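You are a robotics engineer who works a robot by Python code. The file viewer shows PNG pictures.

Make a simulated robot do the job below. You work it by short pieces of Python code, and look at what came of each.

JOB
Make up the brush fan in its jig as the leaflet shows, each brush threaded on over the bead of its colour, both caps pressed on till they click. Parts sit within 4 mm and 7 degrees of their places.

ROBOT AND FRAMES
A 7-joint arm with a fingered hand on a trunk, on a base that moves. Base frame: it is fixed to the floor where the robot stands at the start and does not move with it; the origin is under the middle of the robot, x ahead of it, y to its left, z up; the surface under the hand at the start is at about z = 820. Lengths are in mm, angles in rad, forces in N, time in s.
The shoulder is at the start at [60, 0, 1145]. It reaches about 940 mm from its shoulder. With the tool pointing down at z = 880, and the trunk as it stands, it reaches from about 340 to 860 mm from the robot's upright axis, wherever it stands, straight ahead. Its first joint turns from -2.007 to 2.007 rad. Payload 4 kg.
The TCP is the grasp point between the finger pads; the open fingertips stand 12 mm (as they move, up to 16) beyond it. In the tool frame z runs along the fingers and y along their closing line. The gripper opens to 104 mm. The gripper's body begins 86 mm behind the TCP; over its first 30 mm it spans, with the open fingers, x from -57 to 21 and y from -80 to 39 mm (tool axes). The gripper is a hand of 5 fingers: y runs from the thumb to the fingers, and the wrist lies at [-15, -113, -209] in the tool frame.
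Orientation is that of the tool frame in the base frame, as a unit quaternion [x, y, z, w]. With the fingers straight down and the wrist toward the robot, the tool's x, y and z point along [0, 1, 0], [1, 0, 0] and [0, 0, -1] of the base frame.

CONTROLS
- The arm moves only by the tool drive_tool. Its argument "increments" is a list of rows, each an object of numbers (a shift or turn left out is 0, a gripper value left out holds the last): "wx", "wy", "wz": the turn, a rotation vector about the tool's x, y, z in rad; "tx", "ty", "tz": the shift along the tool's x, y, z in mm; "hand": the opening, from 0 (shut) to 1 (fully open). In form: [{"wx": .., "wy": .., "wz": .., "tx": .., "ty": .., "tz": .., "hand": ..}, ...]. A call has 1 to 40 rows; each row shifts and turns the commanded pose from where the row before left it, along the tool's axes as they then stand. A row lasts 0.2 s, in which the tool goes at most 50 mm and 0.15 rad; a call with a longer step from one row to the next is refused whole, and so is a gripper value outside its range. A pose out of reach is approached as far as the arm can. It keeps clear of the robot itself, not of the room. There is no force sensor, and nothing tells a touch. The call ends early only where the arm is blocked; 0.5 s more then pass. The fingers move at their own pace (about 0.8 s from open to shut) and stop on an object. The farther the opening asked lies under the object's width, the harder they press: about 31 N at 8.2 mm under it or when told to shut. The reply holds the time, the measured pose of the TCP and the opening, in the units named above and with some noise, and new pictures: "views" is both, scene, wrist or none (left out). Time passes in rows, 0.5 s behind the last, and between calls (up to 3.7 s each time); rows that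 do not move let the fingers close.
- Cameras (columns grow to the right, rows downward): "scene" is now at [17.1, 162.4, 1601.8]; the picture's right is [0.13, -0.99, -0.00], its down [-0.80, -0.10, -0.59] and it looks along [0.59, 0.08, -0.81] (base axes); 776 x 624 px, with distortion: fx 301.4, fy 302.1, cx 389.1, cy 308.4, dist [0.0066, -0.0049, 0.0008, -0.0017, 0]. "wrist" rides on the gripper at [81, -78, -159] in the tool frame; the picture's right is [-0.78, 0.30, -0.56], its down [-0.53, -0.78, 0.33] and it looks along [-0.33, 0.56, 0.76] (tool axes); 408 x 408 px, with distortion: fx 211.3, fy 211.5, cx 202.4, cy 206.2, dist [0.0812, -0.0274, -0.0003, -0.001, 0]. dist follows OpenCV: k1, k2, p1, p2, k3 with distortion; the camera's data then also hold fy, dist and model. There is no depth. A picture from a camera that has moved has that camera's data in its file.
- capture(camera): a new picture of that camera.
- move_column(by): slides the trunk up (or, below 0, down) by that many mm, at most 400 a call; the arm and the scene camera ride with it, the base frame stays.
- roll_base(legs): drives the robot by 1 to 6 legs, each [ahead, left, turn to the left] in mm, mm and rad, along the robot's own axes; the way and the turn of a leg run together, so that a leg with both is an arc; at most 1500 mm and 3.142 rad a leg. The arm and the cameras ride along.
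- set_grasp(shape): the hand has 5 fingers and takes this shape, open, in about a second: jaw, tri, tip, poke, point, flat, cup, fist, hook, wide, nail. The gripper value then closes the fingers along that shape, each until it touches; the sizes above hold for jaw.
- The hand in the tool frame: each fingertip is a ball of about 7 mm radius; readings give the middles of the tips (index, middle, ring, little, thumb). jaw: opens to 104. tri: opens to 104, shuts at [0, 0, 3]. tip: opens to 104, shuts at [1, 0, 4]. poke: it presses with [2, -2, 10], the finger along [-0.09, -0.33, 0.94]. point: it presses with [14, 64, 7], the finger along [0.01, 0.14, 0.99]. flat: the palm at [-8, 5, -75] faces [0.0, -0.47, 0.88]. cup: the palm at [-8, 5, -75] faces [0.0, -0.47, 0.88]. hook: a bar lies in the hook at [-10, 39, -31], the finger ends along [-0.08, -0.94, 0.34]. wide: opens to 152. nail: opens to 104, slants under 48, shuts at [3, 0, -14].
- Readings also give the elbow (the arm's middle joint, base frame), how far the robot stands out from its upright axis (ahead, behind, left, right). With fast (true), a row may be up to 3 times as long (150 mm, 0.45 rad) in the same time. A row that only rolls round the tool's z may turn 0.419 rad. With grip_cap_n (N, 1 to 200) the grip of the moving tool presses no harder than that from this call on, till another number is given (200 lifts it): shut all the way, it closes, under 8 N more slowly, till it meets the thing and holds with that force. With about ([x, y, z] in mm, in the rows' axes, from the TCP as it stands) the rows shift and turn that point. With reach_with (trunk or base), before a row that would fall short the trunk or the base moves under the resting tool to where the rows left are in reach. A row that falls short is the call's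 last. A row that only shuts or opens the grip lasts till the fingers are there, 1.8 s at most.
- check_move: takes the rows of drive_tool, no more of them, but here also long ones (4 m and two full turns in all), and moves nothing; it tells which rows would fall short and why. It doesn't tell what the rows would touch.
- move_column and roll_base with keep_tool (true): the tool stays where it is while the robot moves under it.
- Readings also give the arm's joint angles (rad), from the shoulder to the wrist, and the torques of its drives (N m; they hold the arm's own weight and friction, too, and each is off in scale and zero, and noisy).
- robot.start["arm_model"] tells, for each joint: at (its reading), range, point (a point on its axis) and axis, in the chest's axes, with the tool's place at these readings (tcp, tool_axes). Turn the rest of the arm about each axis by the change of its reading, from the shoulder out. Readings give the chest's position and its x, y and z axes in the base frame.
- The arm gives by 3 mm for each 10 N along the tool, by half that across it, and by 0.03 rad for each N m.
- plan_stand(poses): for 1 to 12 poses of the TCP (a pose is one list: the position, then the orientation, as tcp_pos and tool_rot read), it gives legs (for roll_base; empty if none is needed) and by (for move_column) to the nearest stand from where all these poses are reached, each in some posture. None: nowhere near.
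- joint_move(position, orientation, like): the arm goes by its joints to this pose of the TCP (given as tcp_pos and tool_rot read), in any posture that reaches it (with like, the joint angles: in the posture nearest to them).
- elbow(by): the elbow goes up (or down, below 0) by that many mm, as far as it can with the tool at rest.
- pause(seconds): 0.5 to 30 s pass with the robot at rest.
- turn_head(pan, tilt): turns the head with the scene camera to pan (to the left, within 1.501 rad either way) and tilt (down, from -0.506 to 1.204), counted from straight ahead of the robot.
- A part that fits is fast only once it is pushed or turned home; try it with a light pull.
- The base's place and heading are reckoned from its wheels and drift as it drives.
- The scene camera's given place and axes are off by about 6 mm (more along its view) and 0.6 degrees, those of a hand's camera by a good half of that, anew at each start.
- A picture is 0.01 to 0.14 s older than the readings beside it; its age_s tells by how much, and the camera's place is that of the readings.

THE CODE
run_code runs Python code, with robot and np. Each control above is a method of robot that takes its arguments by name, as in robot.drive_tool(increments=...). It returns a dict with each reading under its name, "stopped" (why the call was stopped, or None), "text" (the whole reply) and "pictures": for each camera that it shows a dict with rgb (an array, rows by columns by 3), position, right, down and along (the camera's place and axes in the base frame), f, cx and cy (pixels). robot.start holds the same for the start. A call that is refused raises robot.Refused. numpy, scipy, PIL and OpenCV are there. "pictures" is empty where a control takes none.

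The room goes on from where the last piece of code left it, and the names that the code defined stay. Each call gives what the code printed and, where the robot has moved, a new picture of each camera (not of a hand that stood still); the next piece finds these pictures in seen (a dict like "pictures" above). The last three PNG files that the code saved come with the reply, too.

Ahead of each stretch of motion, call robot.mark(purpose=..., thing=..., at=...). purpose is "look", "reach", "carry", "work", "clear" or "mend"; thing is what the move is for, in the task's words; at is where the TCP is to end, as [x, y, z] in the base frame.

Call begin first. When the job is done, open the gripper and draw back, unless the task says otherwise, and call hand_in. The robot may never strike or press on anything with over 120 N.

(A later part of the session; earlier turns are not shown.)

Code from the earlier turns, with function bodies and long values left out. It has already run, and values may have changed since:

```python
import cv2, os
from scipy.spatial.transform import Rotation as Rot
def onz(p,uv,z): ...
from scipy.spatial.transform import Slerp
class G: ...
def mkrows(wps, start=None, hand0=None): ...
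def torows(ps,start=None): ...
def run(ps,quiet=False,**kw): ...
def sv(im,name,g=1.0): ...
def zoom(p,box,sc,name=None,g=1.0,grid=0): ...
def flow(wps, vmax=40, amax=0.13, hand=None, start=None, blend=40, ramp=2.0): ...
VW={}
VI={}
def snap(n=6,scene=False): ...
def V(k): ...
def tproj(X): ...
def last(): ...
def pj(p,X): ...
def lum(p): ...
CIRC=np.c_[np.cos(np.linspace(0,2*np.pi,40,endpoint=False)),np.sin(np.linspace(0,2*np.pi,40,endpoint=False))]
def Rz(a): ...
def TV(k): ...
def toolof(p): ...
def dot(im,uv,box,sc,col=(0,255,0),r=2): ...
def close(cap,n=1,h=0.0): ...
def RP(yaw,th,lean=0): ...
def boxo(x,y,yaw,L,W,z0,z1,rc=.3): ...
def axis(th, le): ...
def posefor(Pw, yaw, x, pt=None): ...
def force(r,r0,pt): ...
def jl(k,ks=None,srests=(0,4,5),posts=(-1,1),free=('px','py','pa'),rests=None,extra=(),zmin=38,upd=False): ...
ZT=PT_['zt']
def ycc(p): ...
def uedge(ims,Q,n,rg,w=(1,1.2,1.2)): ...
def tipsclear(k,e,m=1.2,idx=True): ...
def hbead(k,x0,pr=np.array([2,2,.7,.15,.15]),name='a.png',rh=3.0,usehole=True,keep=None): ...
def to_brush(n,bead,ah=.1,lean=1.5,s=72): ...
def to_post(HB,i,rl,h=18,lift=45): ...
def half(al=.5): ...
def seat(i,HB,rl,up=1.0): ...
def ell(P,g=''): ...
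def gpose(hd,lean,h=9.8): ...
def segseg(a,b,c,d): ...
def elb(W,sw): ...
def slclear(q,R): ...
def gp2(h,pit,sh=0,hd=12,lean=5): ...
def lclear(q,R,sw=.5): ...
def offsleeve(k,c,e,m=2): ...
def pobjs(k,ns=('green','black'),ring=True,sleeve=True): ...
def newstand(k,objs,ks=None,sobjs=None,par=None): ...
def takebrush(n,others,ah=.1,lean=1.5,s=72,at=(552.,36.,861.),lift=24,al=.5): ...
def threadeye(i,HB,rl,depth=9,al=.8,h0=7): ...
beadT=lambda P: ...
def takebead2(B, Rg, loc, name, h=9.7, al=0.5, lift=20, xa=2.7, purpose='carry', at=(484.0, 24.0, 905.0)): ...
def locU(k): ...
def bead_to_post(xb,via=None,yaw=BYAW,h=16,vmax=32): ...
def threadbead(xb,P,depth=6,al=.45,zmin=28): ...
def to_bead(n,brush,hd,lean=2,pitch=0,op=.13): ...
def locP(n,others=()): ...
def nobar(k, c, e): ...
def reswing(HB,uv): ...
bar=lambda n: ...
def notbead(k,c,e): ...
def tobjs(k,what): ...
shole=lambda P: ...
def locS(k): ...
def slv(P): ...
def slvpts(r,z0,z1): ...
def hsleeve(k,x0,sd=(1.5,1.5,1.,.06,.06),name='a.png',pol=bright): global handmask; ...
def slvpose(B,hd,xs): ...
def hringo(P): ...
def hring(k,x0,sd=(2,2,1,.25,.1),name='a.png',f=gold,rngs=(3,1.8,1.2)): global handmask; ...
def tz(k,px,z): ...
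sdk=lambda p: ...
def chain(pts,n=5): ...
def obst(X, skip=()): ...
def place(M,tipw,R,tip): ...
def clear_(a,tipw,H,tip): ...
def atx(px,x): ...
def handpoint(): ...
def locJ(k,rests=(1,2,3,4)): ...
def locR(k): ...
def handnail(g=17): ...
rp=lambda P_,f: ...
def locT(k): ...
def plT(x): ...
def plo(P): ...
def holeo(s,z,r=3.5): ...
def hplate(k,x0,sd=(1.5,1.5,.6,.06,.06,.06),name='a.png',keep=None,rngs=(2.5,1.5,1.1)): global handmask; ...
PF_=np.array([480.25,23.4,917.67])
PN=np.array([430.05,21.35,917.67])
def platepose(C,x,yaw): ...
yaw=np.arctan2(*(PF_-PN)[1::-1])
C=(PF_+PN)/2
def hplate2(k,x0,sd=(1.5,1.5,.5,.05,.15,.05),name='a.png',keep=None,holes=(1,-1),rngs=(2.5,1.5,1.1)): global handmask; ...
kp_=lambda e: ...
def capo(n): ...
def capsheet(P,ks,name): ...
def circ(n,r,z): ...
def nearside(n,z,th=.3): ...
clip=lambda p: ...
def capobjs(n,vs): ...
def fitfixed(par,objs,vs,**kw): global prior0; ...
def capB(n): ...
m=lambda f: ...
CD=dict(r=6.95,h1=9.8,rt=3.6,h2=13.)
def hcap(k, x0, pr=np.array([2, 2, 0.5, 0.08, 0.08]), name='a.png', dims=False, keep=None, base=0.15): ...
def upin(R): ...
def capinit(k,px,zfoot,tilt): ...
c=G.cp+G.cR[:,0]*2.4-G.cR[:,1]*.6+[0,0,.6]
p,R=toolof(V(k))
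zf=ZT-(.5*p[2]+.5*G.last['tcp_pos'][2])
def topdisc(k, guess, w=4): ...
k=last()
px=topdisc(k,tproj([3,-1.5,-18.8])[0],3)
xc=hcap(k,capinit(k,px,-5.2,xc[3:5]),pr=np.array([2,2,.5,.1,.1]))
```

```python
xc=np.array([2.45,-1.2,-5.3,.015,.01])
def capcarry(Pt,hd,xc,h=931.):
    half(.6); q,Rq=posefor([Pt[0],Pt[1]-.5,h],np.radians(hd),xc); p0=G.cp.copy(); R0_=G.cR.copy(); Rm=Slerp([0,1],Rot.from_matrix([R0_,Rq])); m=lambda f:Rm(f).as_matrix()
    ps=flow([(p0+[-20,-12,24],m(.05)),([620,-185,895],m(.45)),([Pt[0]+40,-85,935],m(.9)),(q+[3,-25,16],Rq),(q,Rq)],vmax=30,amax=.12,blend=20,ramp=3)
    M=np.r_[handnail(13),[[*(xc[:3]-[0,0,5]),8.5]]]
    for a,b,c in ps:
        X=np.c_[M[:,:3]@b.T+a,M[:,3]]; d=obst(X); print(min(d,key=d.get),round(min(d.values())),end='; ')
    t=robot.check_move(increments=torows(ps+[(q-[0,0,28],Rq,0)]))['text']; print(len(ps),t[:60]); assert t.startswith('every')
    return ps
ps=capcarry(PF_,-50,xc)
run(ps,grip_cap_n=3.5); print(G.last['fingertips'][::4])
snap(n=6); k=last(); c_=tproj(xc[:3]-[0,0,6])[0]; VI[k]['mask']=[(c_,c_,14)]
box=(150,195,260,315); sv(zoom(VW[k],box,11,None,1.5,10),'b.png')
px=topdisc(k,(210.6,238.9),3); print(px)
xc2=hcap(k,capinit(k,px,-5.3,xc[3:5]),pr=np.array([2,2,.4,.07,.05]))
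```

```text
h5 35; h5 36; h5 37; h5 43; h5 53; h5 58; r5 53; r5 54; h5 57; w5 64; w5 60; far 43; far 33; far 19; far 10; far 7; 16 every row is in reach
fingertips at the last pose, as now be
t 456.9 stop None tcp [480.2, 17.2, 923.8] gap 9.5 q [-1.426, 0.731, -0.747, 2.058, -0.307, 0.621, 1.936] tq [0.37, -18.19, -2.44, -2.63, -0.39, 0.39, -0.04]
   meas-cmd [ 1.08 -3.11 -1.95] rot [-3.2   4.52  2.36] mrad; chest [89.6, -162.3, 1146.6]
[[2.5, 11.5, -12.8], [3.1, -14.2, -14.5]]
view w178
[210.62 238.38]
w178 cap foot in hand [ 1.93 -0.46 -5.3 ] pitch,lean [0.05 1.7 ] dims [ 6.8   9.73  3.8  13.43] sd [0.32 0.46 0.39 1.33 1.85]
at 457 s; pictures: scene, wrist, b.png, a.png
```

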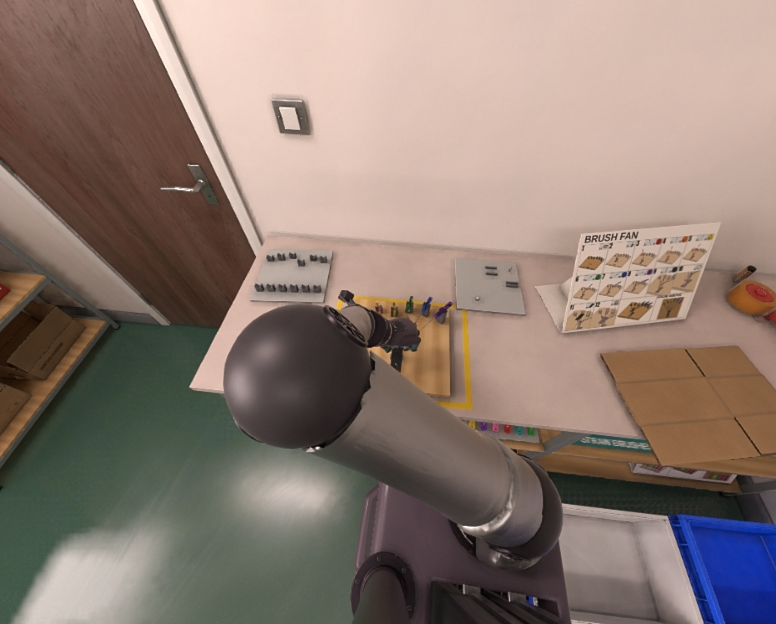

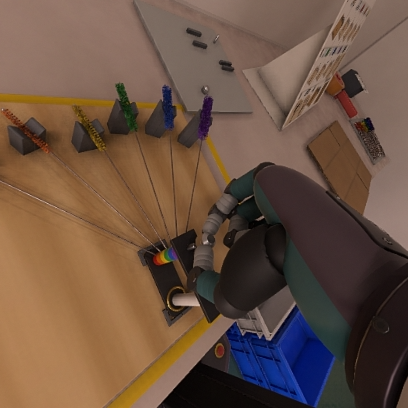

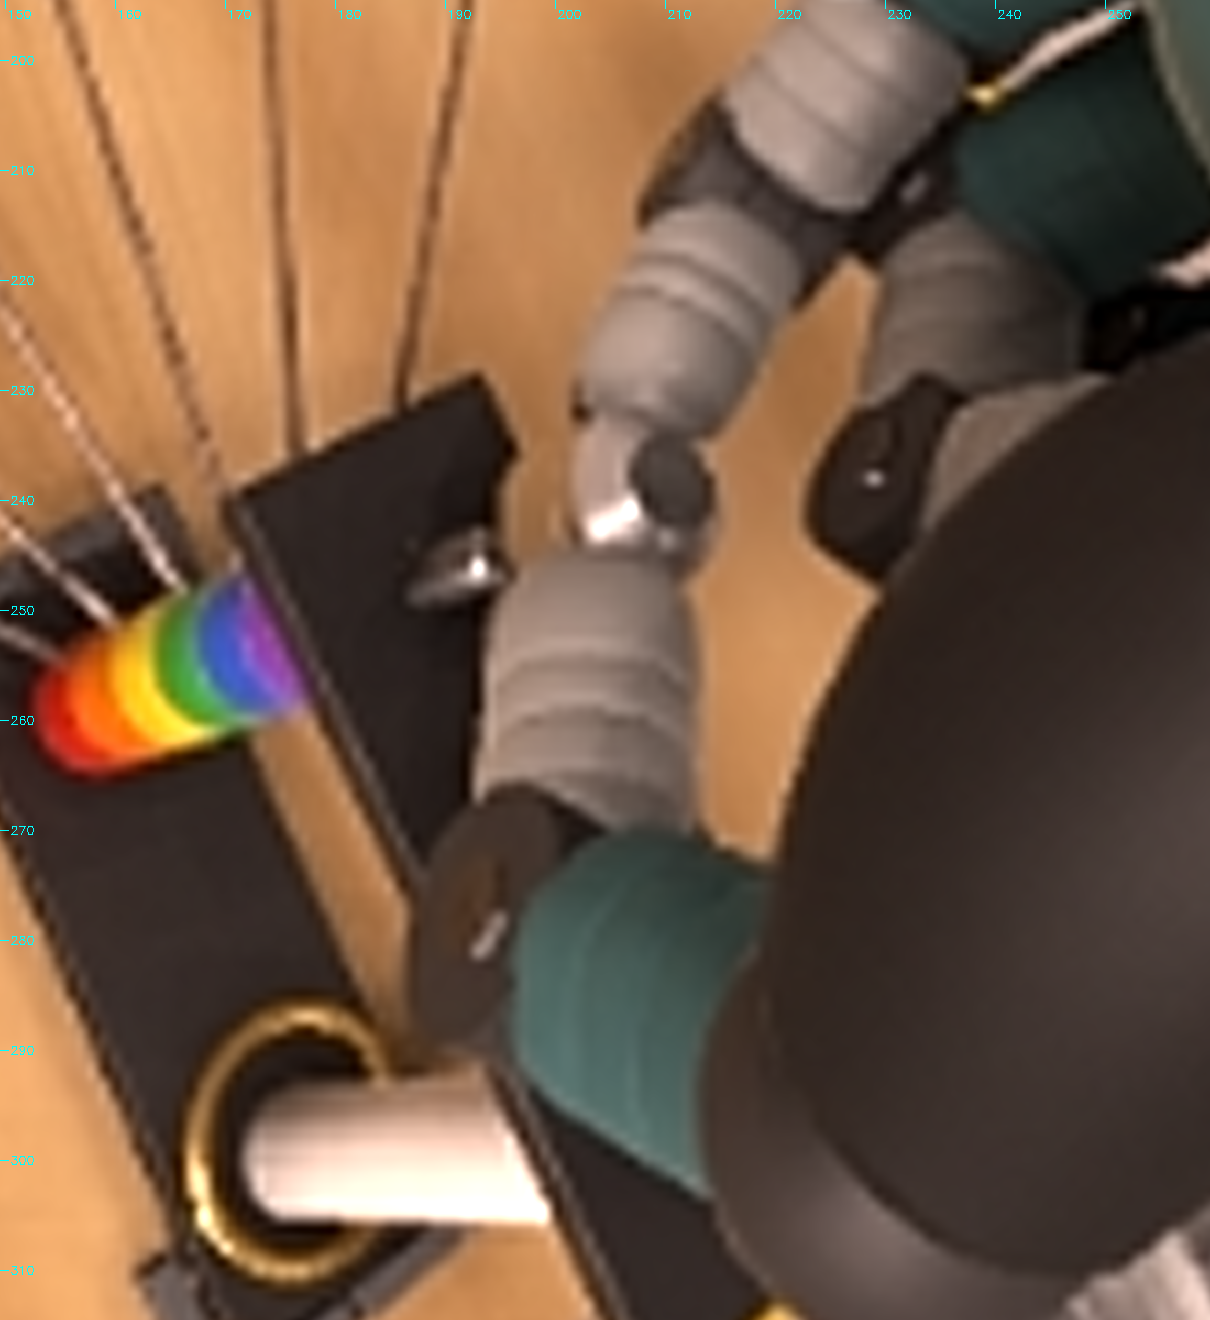

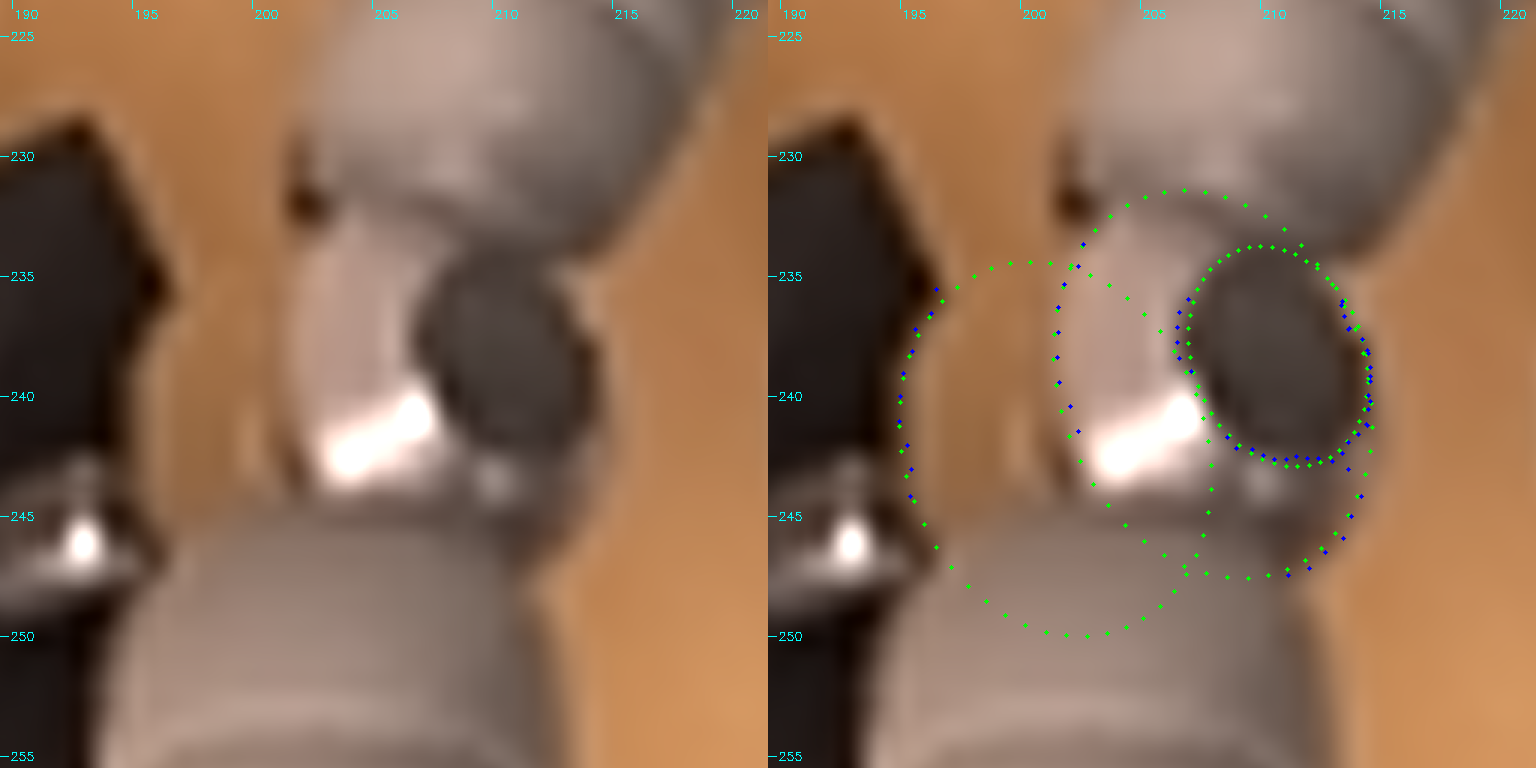

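```python
xc=xc2.copy()
VI[k]['mask']=[(c_,c_,14),((182,236),(215,315),15)]
P=jl(k,rests=(1,2,3,4,5),posts=(),free=()); p,R=toolof(V(k)); print('cap foot',p+R@xc[:3],'axis',R@axis(xc[3],xc[4]))
print('tip',onz(V(k),[(192.6,245.6)],917.67))
box=(150,220,230,330); im=zoom(VW[k],box,12,None,1.6,10)
dot(im,pj(V(k),[PF_]),box,12,(255,0,0),3)
B_=boxo(C[0],C[1],yaw,78,28,908.2,911.2); dot(im,pj(V(k),B_),box,12,r=3)
for z in (908.2,911.2): dot(im,pj(V(k),np.array([C*[1,1,0]+Rz(yaw)@[a,14,z] for a in np.linspace(-39,39,30)])),box,12,r=1)
dot(im,pj(V(k),np.c_[CIRC*3.5,np.full(len(CIRC),911.2)]+[PF_[0],PF_[1],0]),box,12,r=1)
dot(im,pj(V(k),np.c_[CIRC*11.54,np.zeros(len(CIRC))]+[PN[0],PN[1],843.95]),box,12,r=1)
sv(im,'b.png')
```

```text
tcp [479.14  19.98 924.95] -cmd [ 0.03 -0.33 -0.8 ] dv [ 0.93  0.56 -0.3   0.58  0.28 -2.96] {} rms 0.54 far post [480.19  23.67 917.67]
cap foot [480.37  21.67 930.2 ] axis [ 0.03 -0.    1.  ]
tip [480.29  23.12 917.67]
at 457 s; pictures: b.png
```

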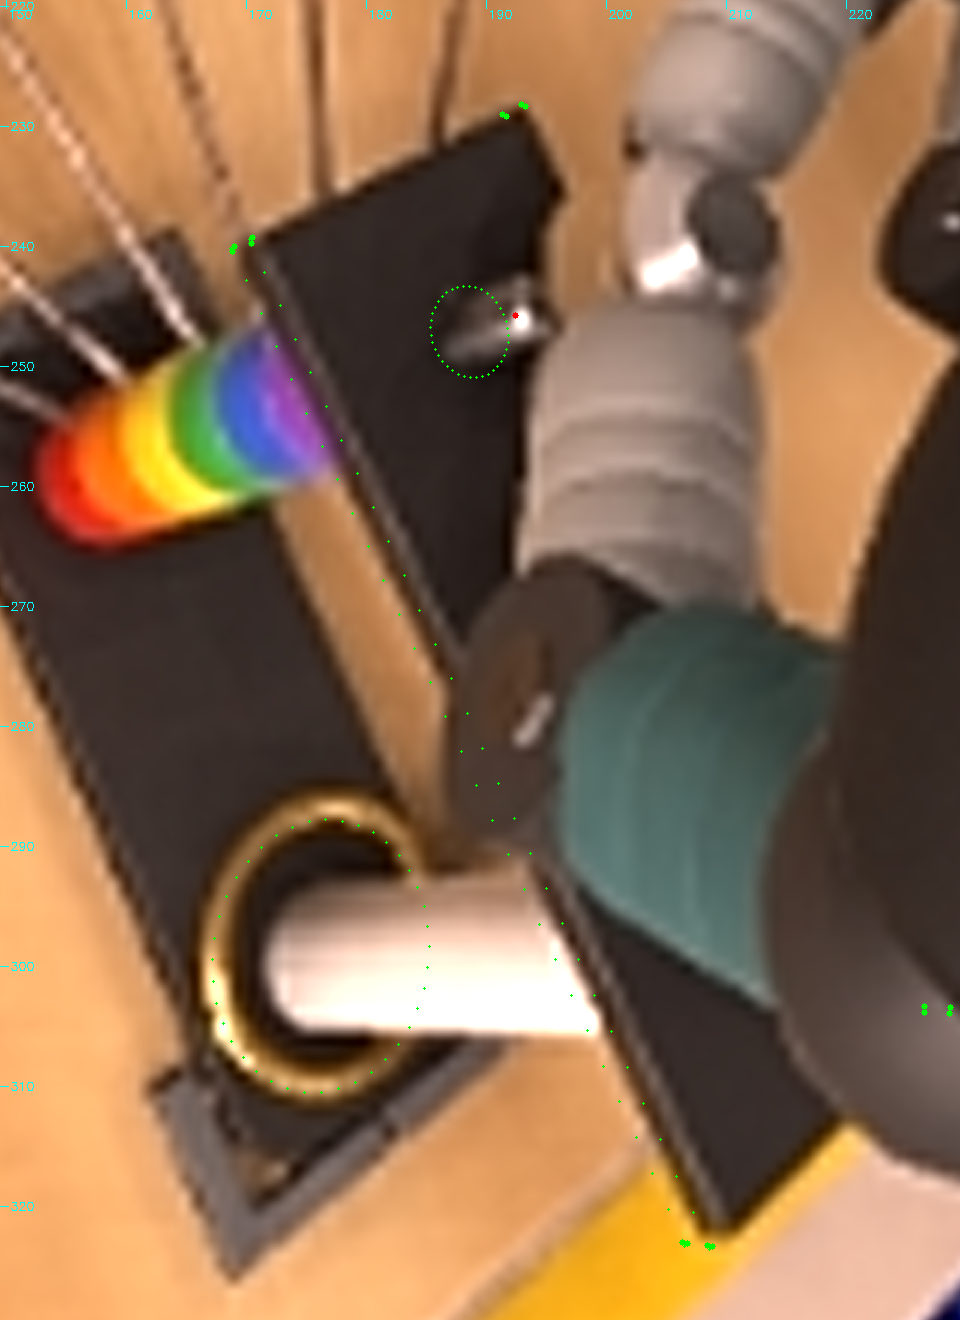

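```python
PF_=np.array([480.28,23.2,917.67]); half(.6)
q,Rq=posefor([PF_[0],PF_[1],923.],np.radians(-50),xc)
run(mkrows([(q,Rq,None,4)]),grip_cap_n=3.5); snap(n=6); k=last(); VI[k]['mask']=[(c_,c_,14),((182,236),(215,315),15)]
P=jl(k,rests=(1,2,3,4,5),posts=(),free=()); p,R=toolof(V(k)); b=p+R@xc[:3]; print('cap foot',b,'axis',R@axis(xc[3],xc[4]),topdisc(k,(210.6,238.4),3))
box=(175,220,225,270); im=zoom(VW[k],box,20,None,1.6,5); dot(im,pj(V(k),[PF_]),box,20,(255,0,0),3); sv(im,'b.png')
```

```text
t 457.6 stop None tcp [478.4, 19.0, 915.8] gap 9.5 q [-1.454, 0.766, -0.756, 2.066, -0.307, 0.595, 1.976] tq [-0.48, -18.59, -3.08, -1.95, -0.55, 0.27, 0.08]
   meas-cmd [-0.8  -2.49 -1.92] rot [-2.85  2.45 -0.29] mrad; chest [89.5, -162.2, 1146.6]
view w179
tcp [477.75  21.04 917.44] -cmd [-1.45 -0.44 -0.28] dv [ 0.99 -0.05  0.61  0.75  0.6  -3.43] {} rms 0.50 far post [480.19  23.67 917.67]
cap foot [478.84  22.77 922.72] axis [0. 0. 1.] [210.62 238.38]
at 458 s; pictures: scene, wrist, b.png
```

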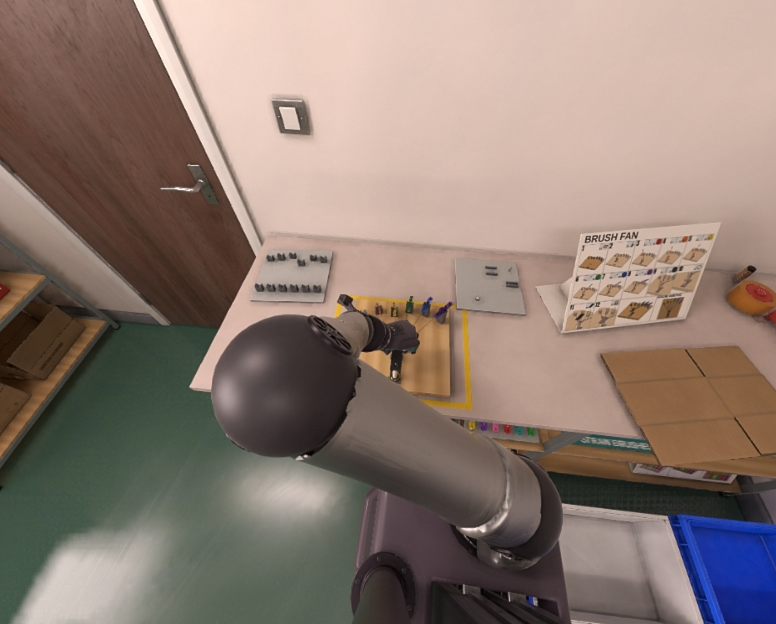

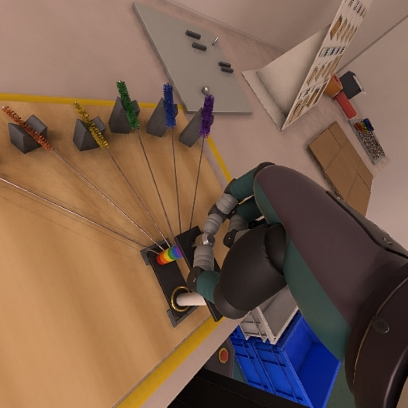

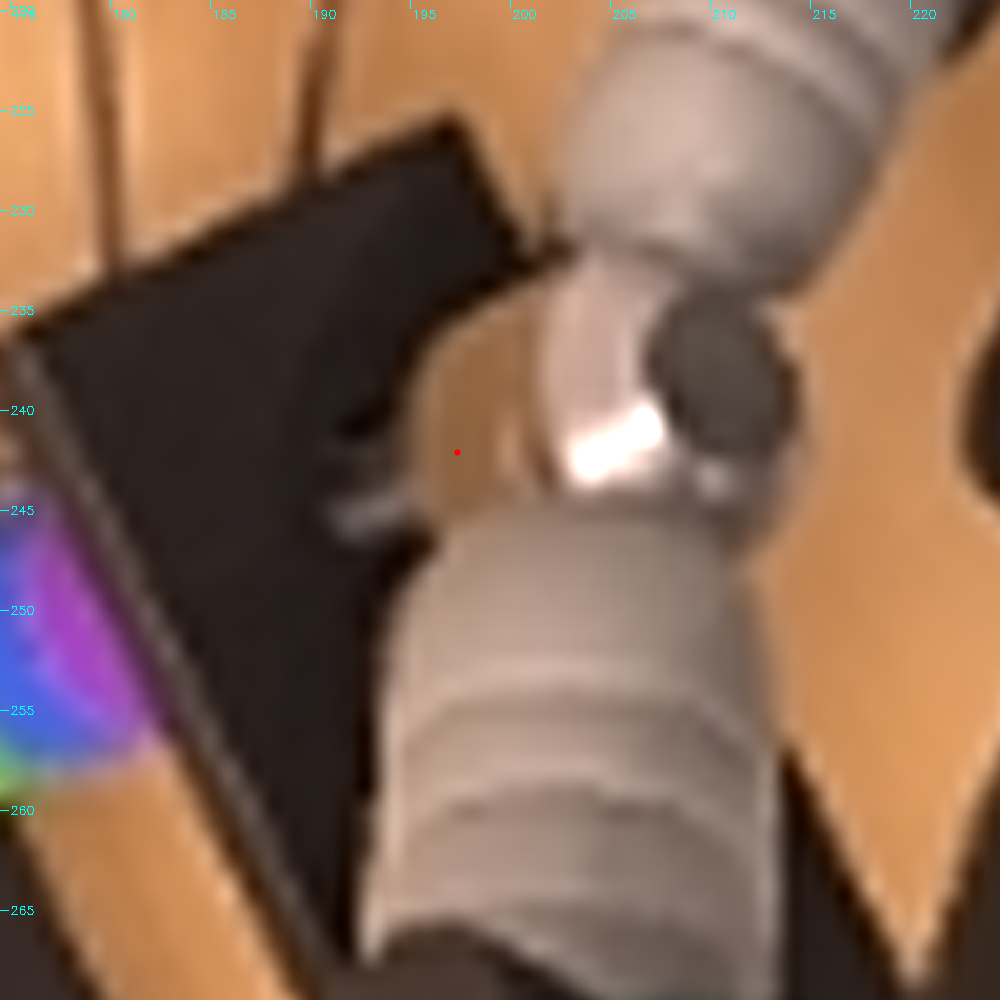

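```python
r0=G.last; c=G.cp+[1.3,.45,0]
run([(c-[0,0,z],G.cR,0.) for z in (.3,1.5,3.5,5.5,7.3)],grip_cap_n=3.5); print(force(G.last,r0,(3,0,-6)),G.last['fingertips'][::4])
snap(n=6); k=last(); VI[k]['mask']=[(c_,c_,14),((186,233),(219,312),15)]
P=jl(k,rests=(1,2,3,4,5),posts=(),free=()); p,R=toolof(V(k)); px=topdisc(k,(210.6,238.4),3); print('cap foot',p+R@xc[:3],px)
xc3=hcap(k,xc,pr=np.array([1,1,1,.07,.05])); print(p+R@xc3[:3])
box=(175,220,225,270); im=zoom(VW[k],box,20,None,1.6,5); sv(im,'b.png')
```

```text
t 459.1 stop None tcp [480.3, 18.8, 910.4] gap 9.5 q [-1.442, 0.791, -0.747, 2.058, -0.3, 0.581, 1.981] tq [-0.62, -18.72, -2.68, -2.44, -0.36, 0.36, 0.1]
   meas-cmd [-0.2  -3.14 -0.02] rot [-2.84  2.42 -2.17] mrad; chest [89.5, -162.3, 1146.6]
(array([ 1.32, -0.76, -0.92]), 2.9252027801130316) [[2.5, 11.5, -12.8], [3.1, -14.2, -14.5]]
view w180
tcp [479.72  21.65 910.24] -cmd [-0.78 -0.29 -0.18] dv [ 0.24  0.05  0.23  0.5   0.78 -3.29] {} rms 0.51 far post [480.19  23.67 917.67]
cap foot [480.82  23.38 915.51] [210.88 238.38]
w180 cap foot in hand [ 1.77 -0.7  -5.23] pitch,lean [0.03 3.07] dims [ 6.8   9.73  3.8  13.43] sd [0.43 0.53 0.75 1.22 1.68]
[480.55  23.46 915.43]
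at 459 s; pictures: scene, wrist, a.png, b.png
```

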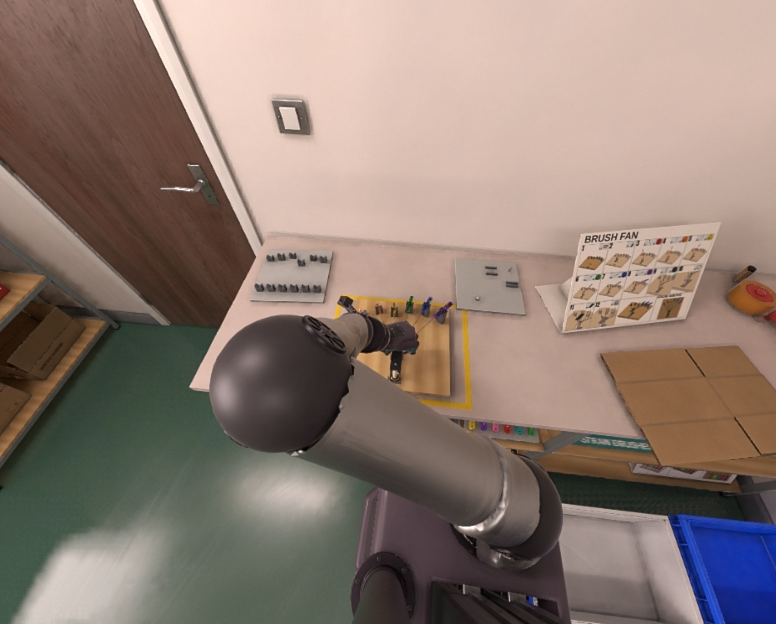

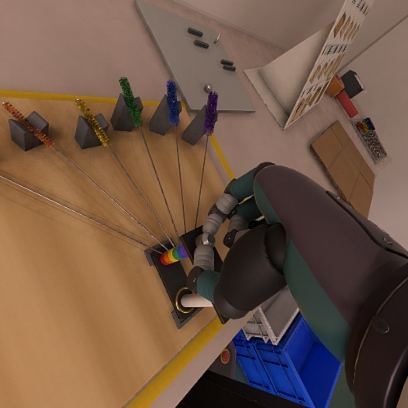

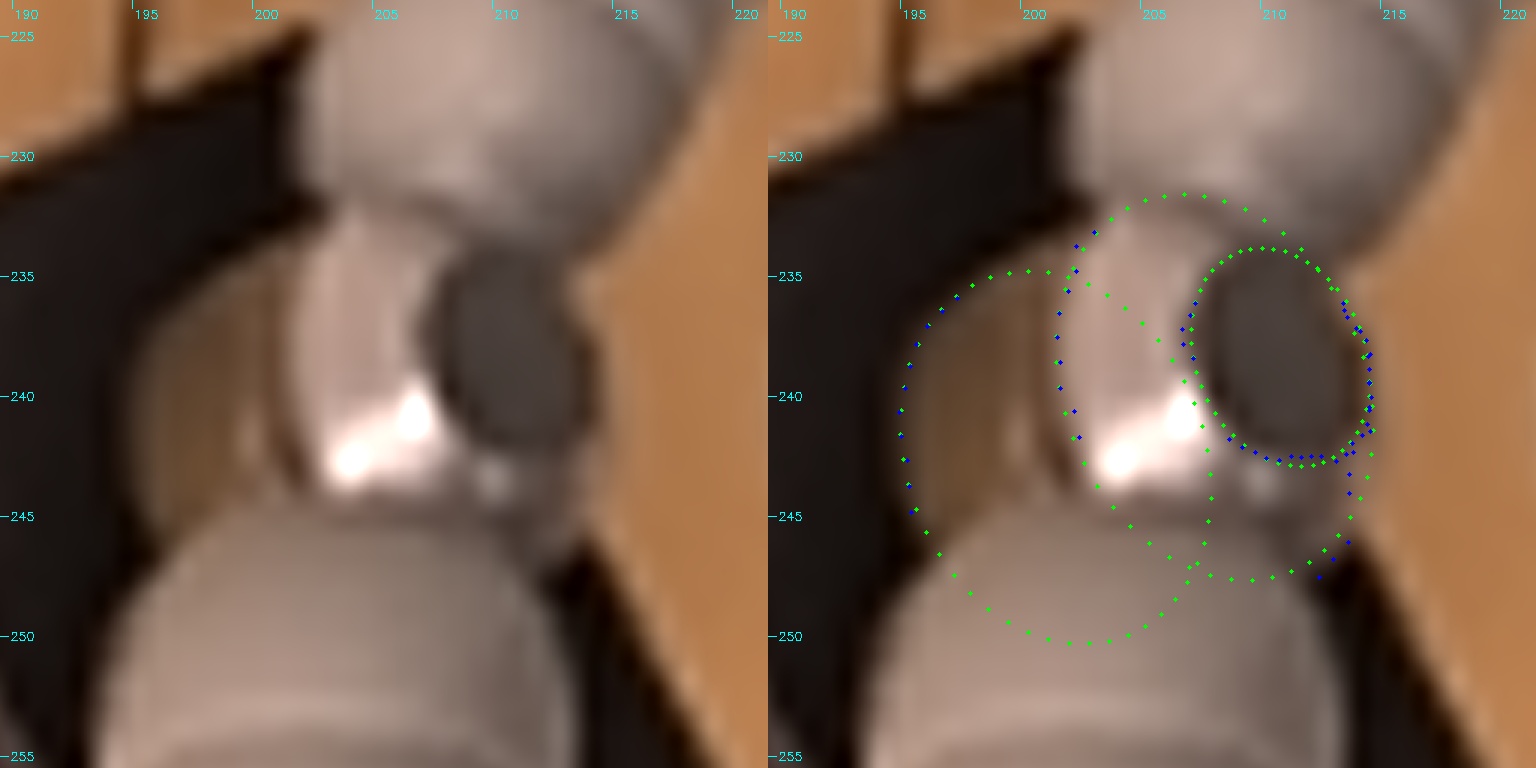

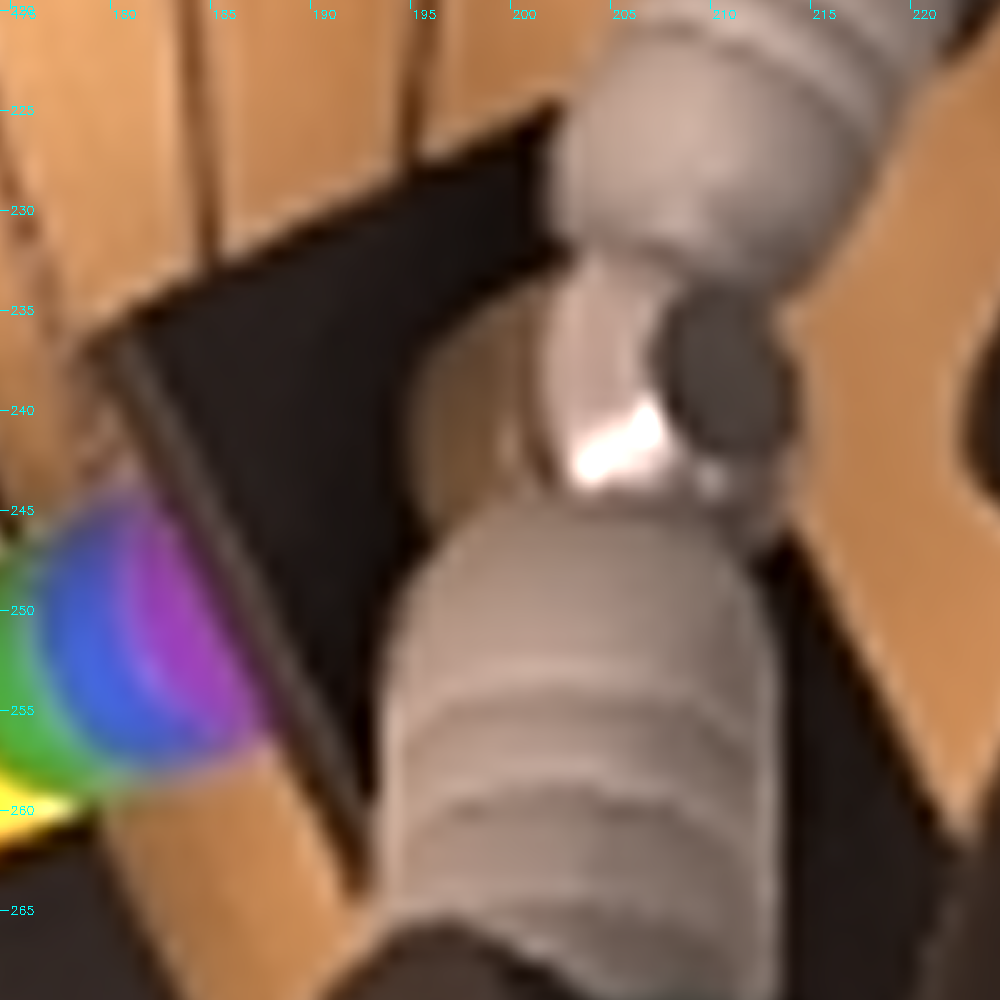

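```python
robot.mark(purpose='work',thing='cap',at=[479.7,21.6,905.5])
r0=G.last; cA=G.cp+[-.2,-.1,0]
run([(cA,G.cR,0.)]+[(cA-[0,0,z],G.cR,0.) for z in (1.5,3,4.5)],grip_cap_n=12); print(force(G.last,r0,(3,0,-10)),G.last['fingertips'][::4])
def capview(xc,mask,rests=(1,2,3,4,5)):
    snap(n=6); k=last(); VI[k]['mask']=mask
    P=jl(k,rests=rests,posts=(),free=()); p,R=toolof(V(k)); px=topdisc(k,(210.6,238.4),4); a=R.T@[0,0,1.]
    top=onz(V(k),[px],924.).ravel(); d=V(k)['position']-top; d/=d[2]; s=(PT0[:2]-top[:2])@d[:2]/(d[:2]@d[:2]); print('disc px',px,'cap top on axis z',924+s,'side err',np.linalg.norm(top[:2]+s*d[:2]-PT0[:2]),'foot by hand',p+R@xc[:3])
    box=(170,215,230,275); im=zoom(VW[k],box,18,None,1.7,5); sv(im,'b.png'); return k
PT0=PF_; mk=[(c_,c_,14),((188,232),(221,311),15)]
k=capview(xc,mk)
```

```text
t 460.2 stop None tcp [480.7, 19.9, 906.8] gap 8.2 q [-1.44, 0.798, -0.744, 2.056, -0.298, 0.578, 1.983] tq [0.43, -17.48, -1.97, -2.13, -0.16, -0.15, 0.07]
   meas-cmd [ 0.4  -1.94  0.88] rot [-2.84  2.42 -2.17] mrad; chest [89.1, -162.5, 1146.8]
(array([-2.96,  0.44,  7.62]), 1.2311104231340582) [[4.4, 9.7, -12.7], [3.1, -13.3, -16.0]]
view w181
tcp [479.81  21.41 908.45] -cmd [-0.48 -0.42  2.54] dv [ 1.99  1.1   1.45  0.78  0.44 -2.08] {} rms 0.55 far post [480.19  23.67 917.67]
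disc px [210.88 238.12] cap top on axis z 927.3303800888511 side err 0.7541083871937916 foot by hand [480.91  23.14 913.73]
at 460 s; pictures: scene, wrist, b.png
```

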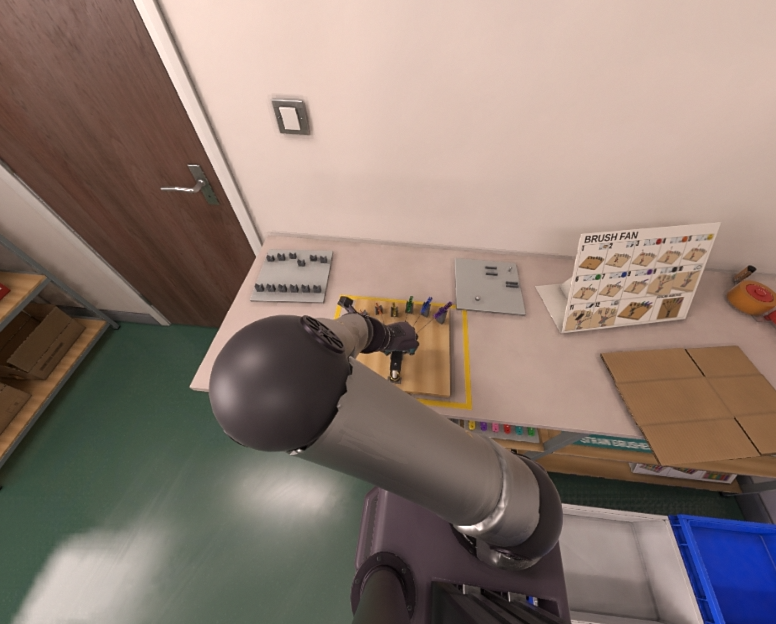

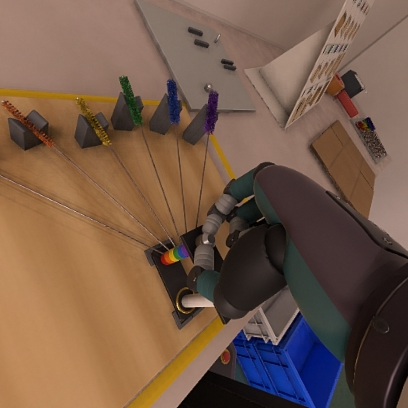

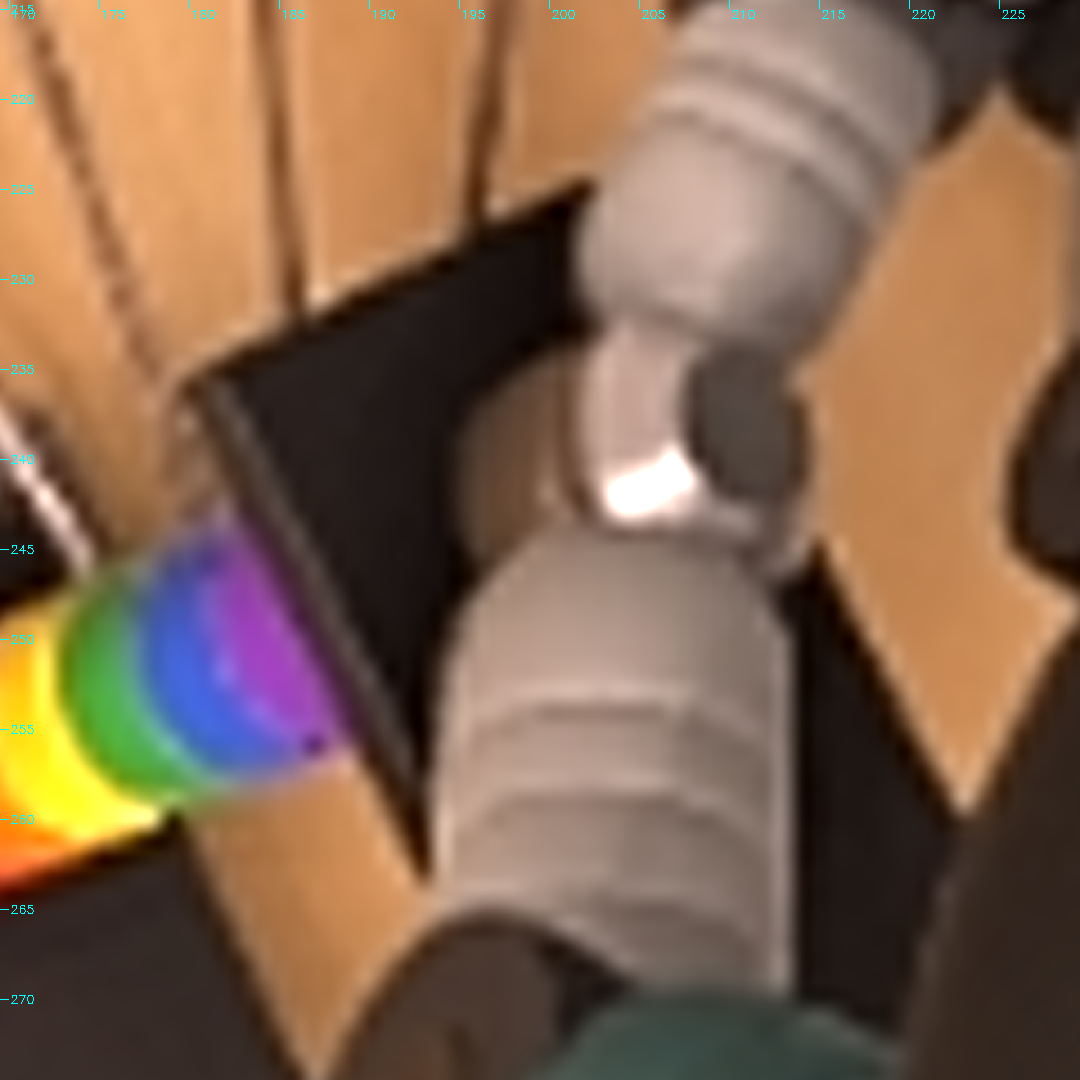

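```python
run([(cA-[0,0,z],G.cR,0.) for z in (5.8,7.2,8.5)],grip_cap_n=20); print(force(G.last,r0,(3,0,-10)),G.last['fingertips'][::4])
k=capview(xc,mk)
```

```text
t 461.4 stop None tcp [480.8, 19.6, 903.5] gap 7.4 q [-1.438, 0.81, -0.74, 2.054, -0.295, 0.567, 1.988] tq [0.22, -17.31, -1.56, -1.68, -0.02, -0.09, -0.06]
   meas-cmd [ 0.5  -2.24  1.58] rot [-5.92 -0.8  -0.28] mrad; chest [88.8, -163.6, 1146.2]
(array([-1.8 ,  0.44,  8.47]), 4.411359258773052) [[5.1, 9.1, -14.5], [1.8, -11.9, -17.1]]
view w182
tcp [479.76  21.96 904.38] -cmd [-0.53  0.12  2.46] dv [ 2.12  2.31  1.81  1.09  0.17 -1.93] {} rms 0.57 far post [480.19  23.67 917.67]
disc px [213.62 237.62] cap top on axis z 926.0601117502403 side err 0.18442820894657502 foot by hand [480.85  23.68 909.66]
at 461 s; pictures: scene, wrist, b.png
```

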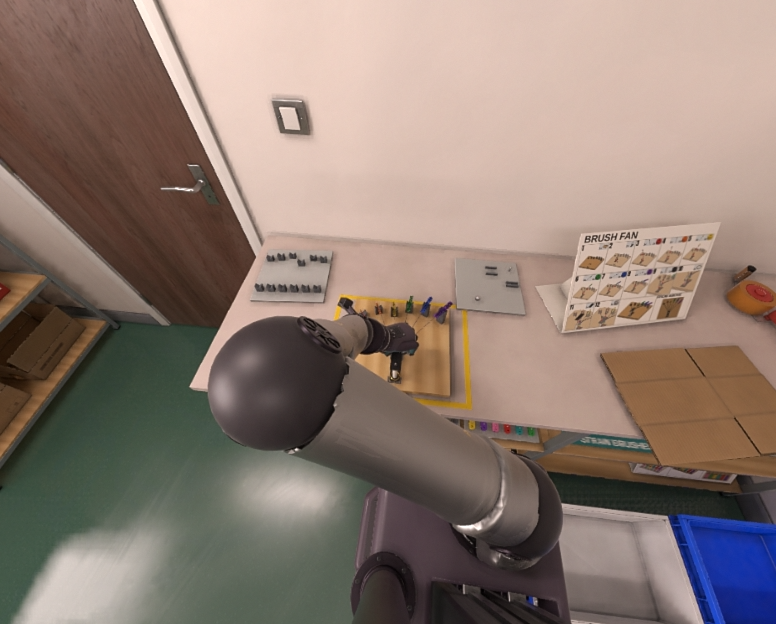

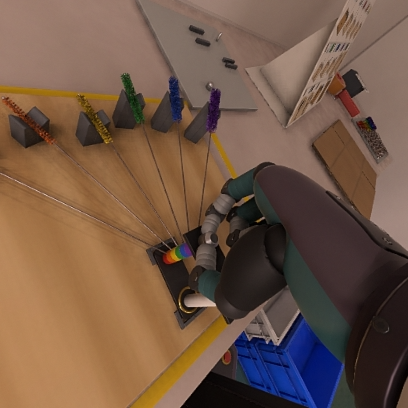

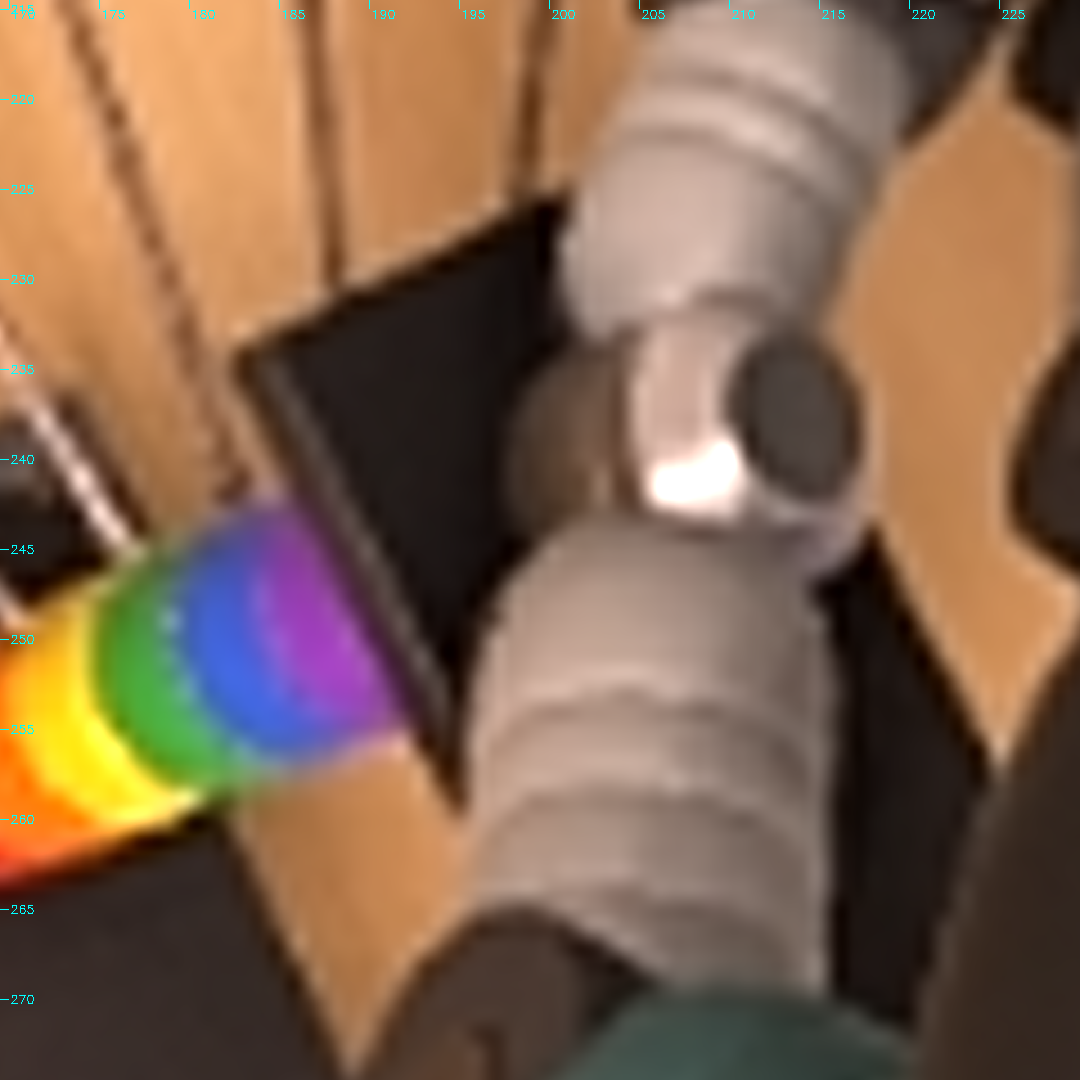

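```python
p,R=toolof(V(k)); Rq=RP(np.radians(-50),0,np.radians(1)); off=np.array([-.5,-.2,0])
qh=np.array([PF_[0],PF_[1],926.8+4])-Rq@[3.4,-1.3,-7.4]-off; print(qh,G.cp)
robot.mark(purpose='work',thing='cap',at=[float(v) for v in qh-[0,0,7]])
c=G.cp.copy(); R0_=G.cR.copy()
run([(c+[0,0,3],R0_,.17),(c+[0,0,4],R0_,.17),(c+[0,0,11],R0_,.17),((c+qh)/2*[1,1,0]+[0,0,qh[2]-3],Rq,.17),(qh,Rq,.17),(qh,Rq,0.)],grip_cap_n=15); print(G.last['fingertips'][::4])
snap(n=6); k=last(); VI[k]['mask']=[(c_,c_,14),((182,236),(215,315),15)]
P=jl(k,rests=(1,2,3,4,5),posts=(),free=()); p,R=toolof(V(k)); print('press point',p+R@[3.4,-1.3,-7.4])
box=(165,215,225,275); im=zoom(VW[k],box,18,None,1.7,5)
for z in (911.4,913.4): dot(im,pj(V(k),np.c_[CIRC*6.85,np.full(len(CIRC),z)]+[PF_[0],PF_[1],0]),box,18,(255,0,0) if z<912 else (0,255,0),r=1)
dot(im,tproj([[3.4,-1.3,-7.4]]),box,18,(0,0,255),4); sv(im,'b.png')
```

```text
[479.09  20.12 923.42] [480.3   21.84 901.92]
t 464.4 stop None tcp [478.3, 18.0, 921.6] gap 0.2 q [-1.452, 0.749, -0.764, 2.072, -0.307, 0.595, 1.963] tq [-0.03, -18.67, -2.78, -2.29, -0.47, 0.37, 0.02]
   meas-cmd [-0.79 -2.12 -1.82] rot [-5.24 -1.94 -0.26] mrad; chest [89.3, -163.4, 1146.2]
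[[3.9, 4.7, -13.3], [2.9, -7.4, -14.8]]
view w183
tcp [478.67  19.42 922.14] -cmd [-0.42 -0.7  -1.28] dv [-0.    0.87 -0.11  0.35  0.44 -2.07] {} rms 0.47 far post [480.19  23.67 917.67]
press point [480.33  22.72 929.51]
at 464 s; pictures: scene, wrist, b.png
```

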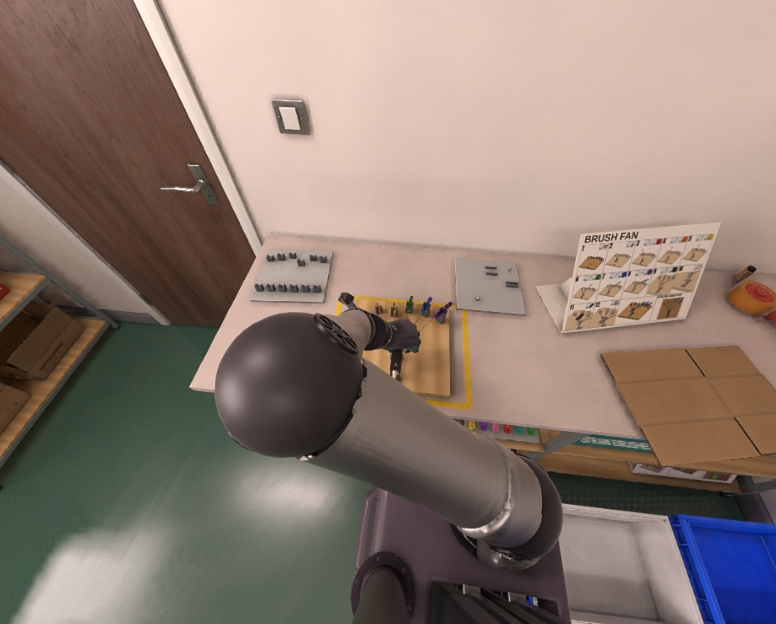

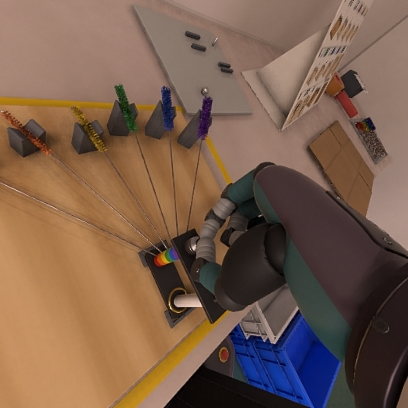

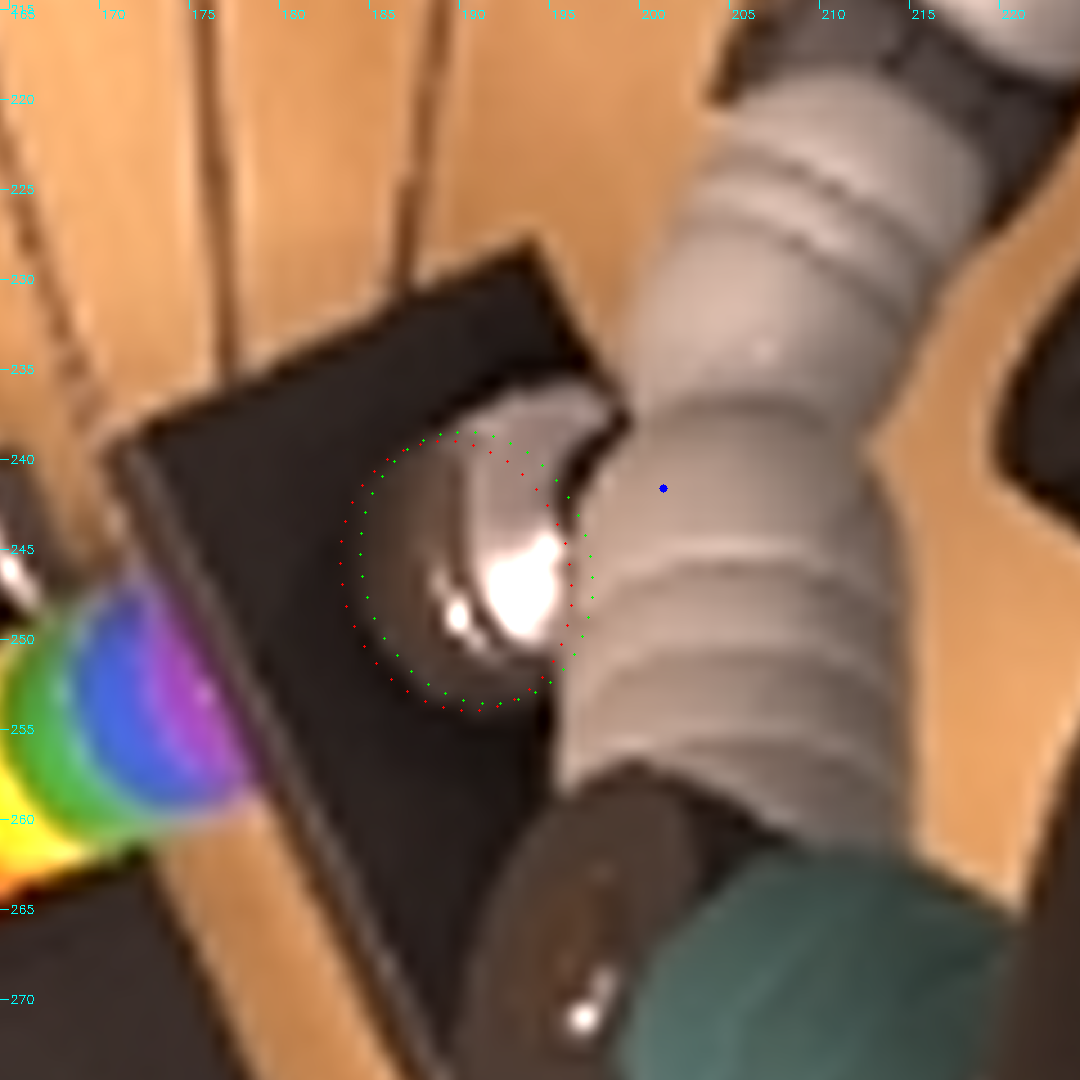

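```python
r0=G.last; cA=G.cp+[0,.5,0]
run([(cA-[0,0,z],G.cR,0.) for z in (2,4.5,7,9.5,12)],grip_cap_n=15); print(force(G.last,r0,(3,-1,-7)),G.last['fingertips'][::4])
def pressview(mask,rests=(1,2,3,4,5)):
    snap(n=6); k=last(); VI[k]['mask']=mask
    P=jl(k,rests=rests,posts=(),free=()); p,R=toolof(V(k)); ft=np.array(G.last['fingertips'])[::4].mean(0); print('press point',p+R@(ft+[0,0,6.7]))
    c=pj(V(k),[[PT0[0],PT0[1],916]])[0].round().astype(int); box=(c[0]-25,c[1]-25,c[0]+25,c[1]+25); im=zoom(VW[k],box,22,None,2.,5)
    for z in (911.4,913.4): dot(im,pj(V(k),np.c_[CIRC*6.85,np.full(len(CIRC),z)]+[PT0[0],PT0[1],0]),box,22,(255,0,0) if z<912 else (0,255,0),r=1)
    for z in (908.4,911.4): dot(im,pj(V(k),np.array([C*[1,1,0]+Rz(yaw)@[a,14,z] for a in np.linspace(-39,39,60)]+[C*[1,1,0]+Rz(yaw)@[39,a,z] for a in np.linspace(-14,14,20)])),box,22,(0,200,255),r=1)
    sv(im,'b.png'); return k
k=pressview([(c_,c_,14),((186,233),(219,312),15)])
```

```text
t 465.7 stop None tcp [478.7, 17.2, 916.9] gap 0.2 q [-1.449, 0.768, -0.759, 2.068, -0.3, 0.581, 1.97] tq [-0.06, -12.42, 0.3, 0.12, 0.61, -0.43, -0.21]
   meas-cmd [-0.39 -3.42  5.48] rot [-3.87 -5.72 -2.11] mrad; chest [87.2, -164.3, 1147.9]
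(array([-2.97,  1.07, 22.01]), 12.695066170233947) [[5.1, 2.8, -15.4], [2.8, -7.2, -16.2]]
view w184
tcp [478.85  20.12 917.51] -cmd [-0.24 -0.5   6.09] dv [ 1.96  0.72  0.26  1.14 -0.43 -1.39] {} rms 0.52 far post [480.19  23.67 917.67]
press point [480.31  24.48 926.57]
at 466 s; pictures: scene, wrist, b.png
```

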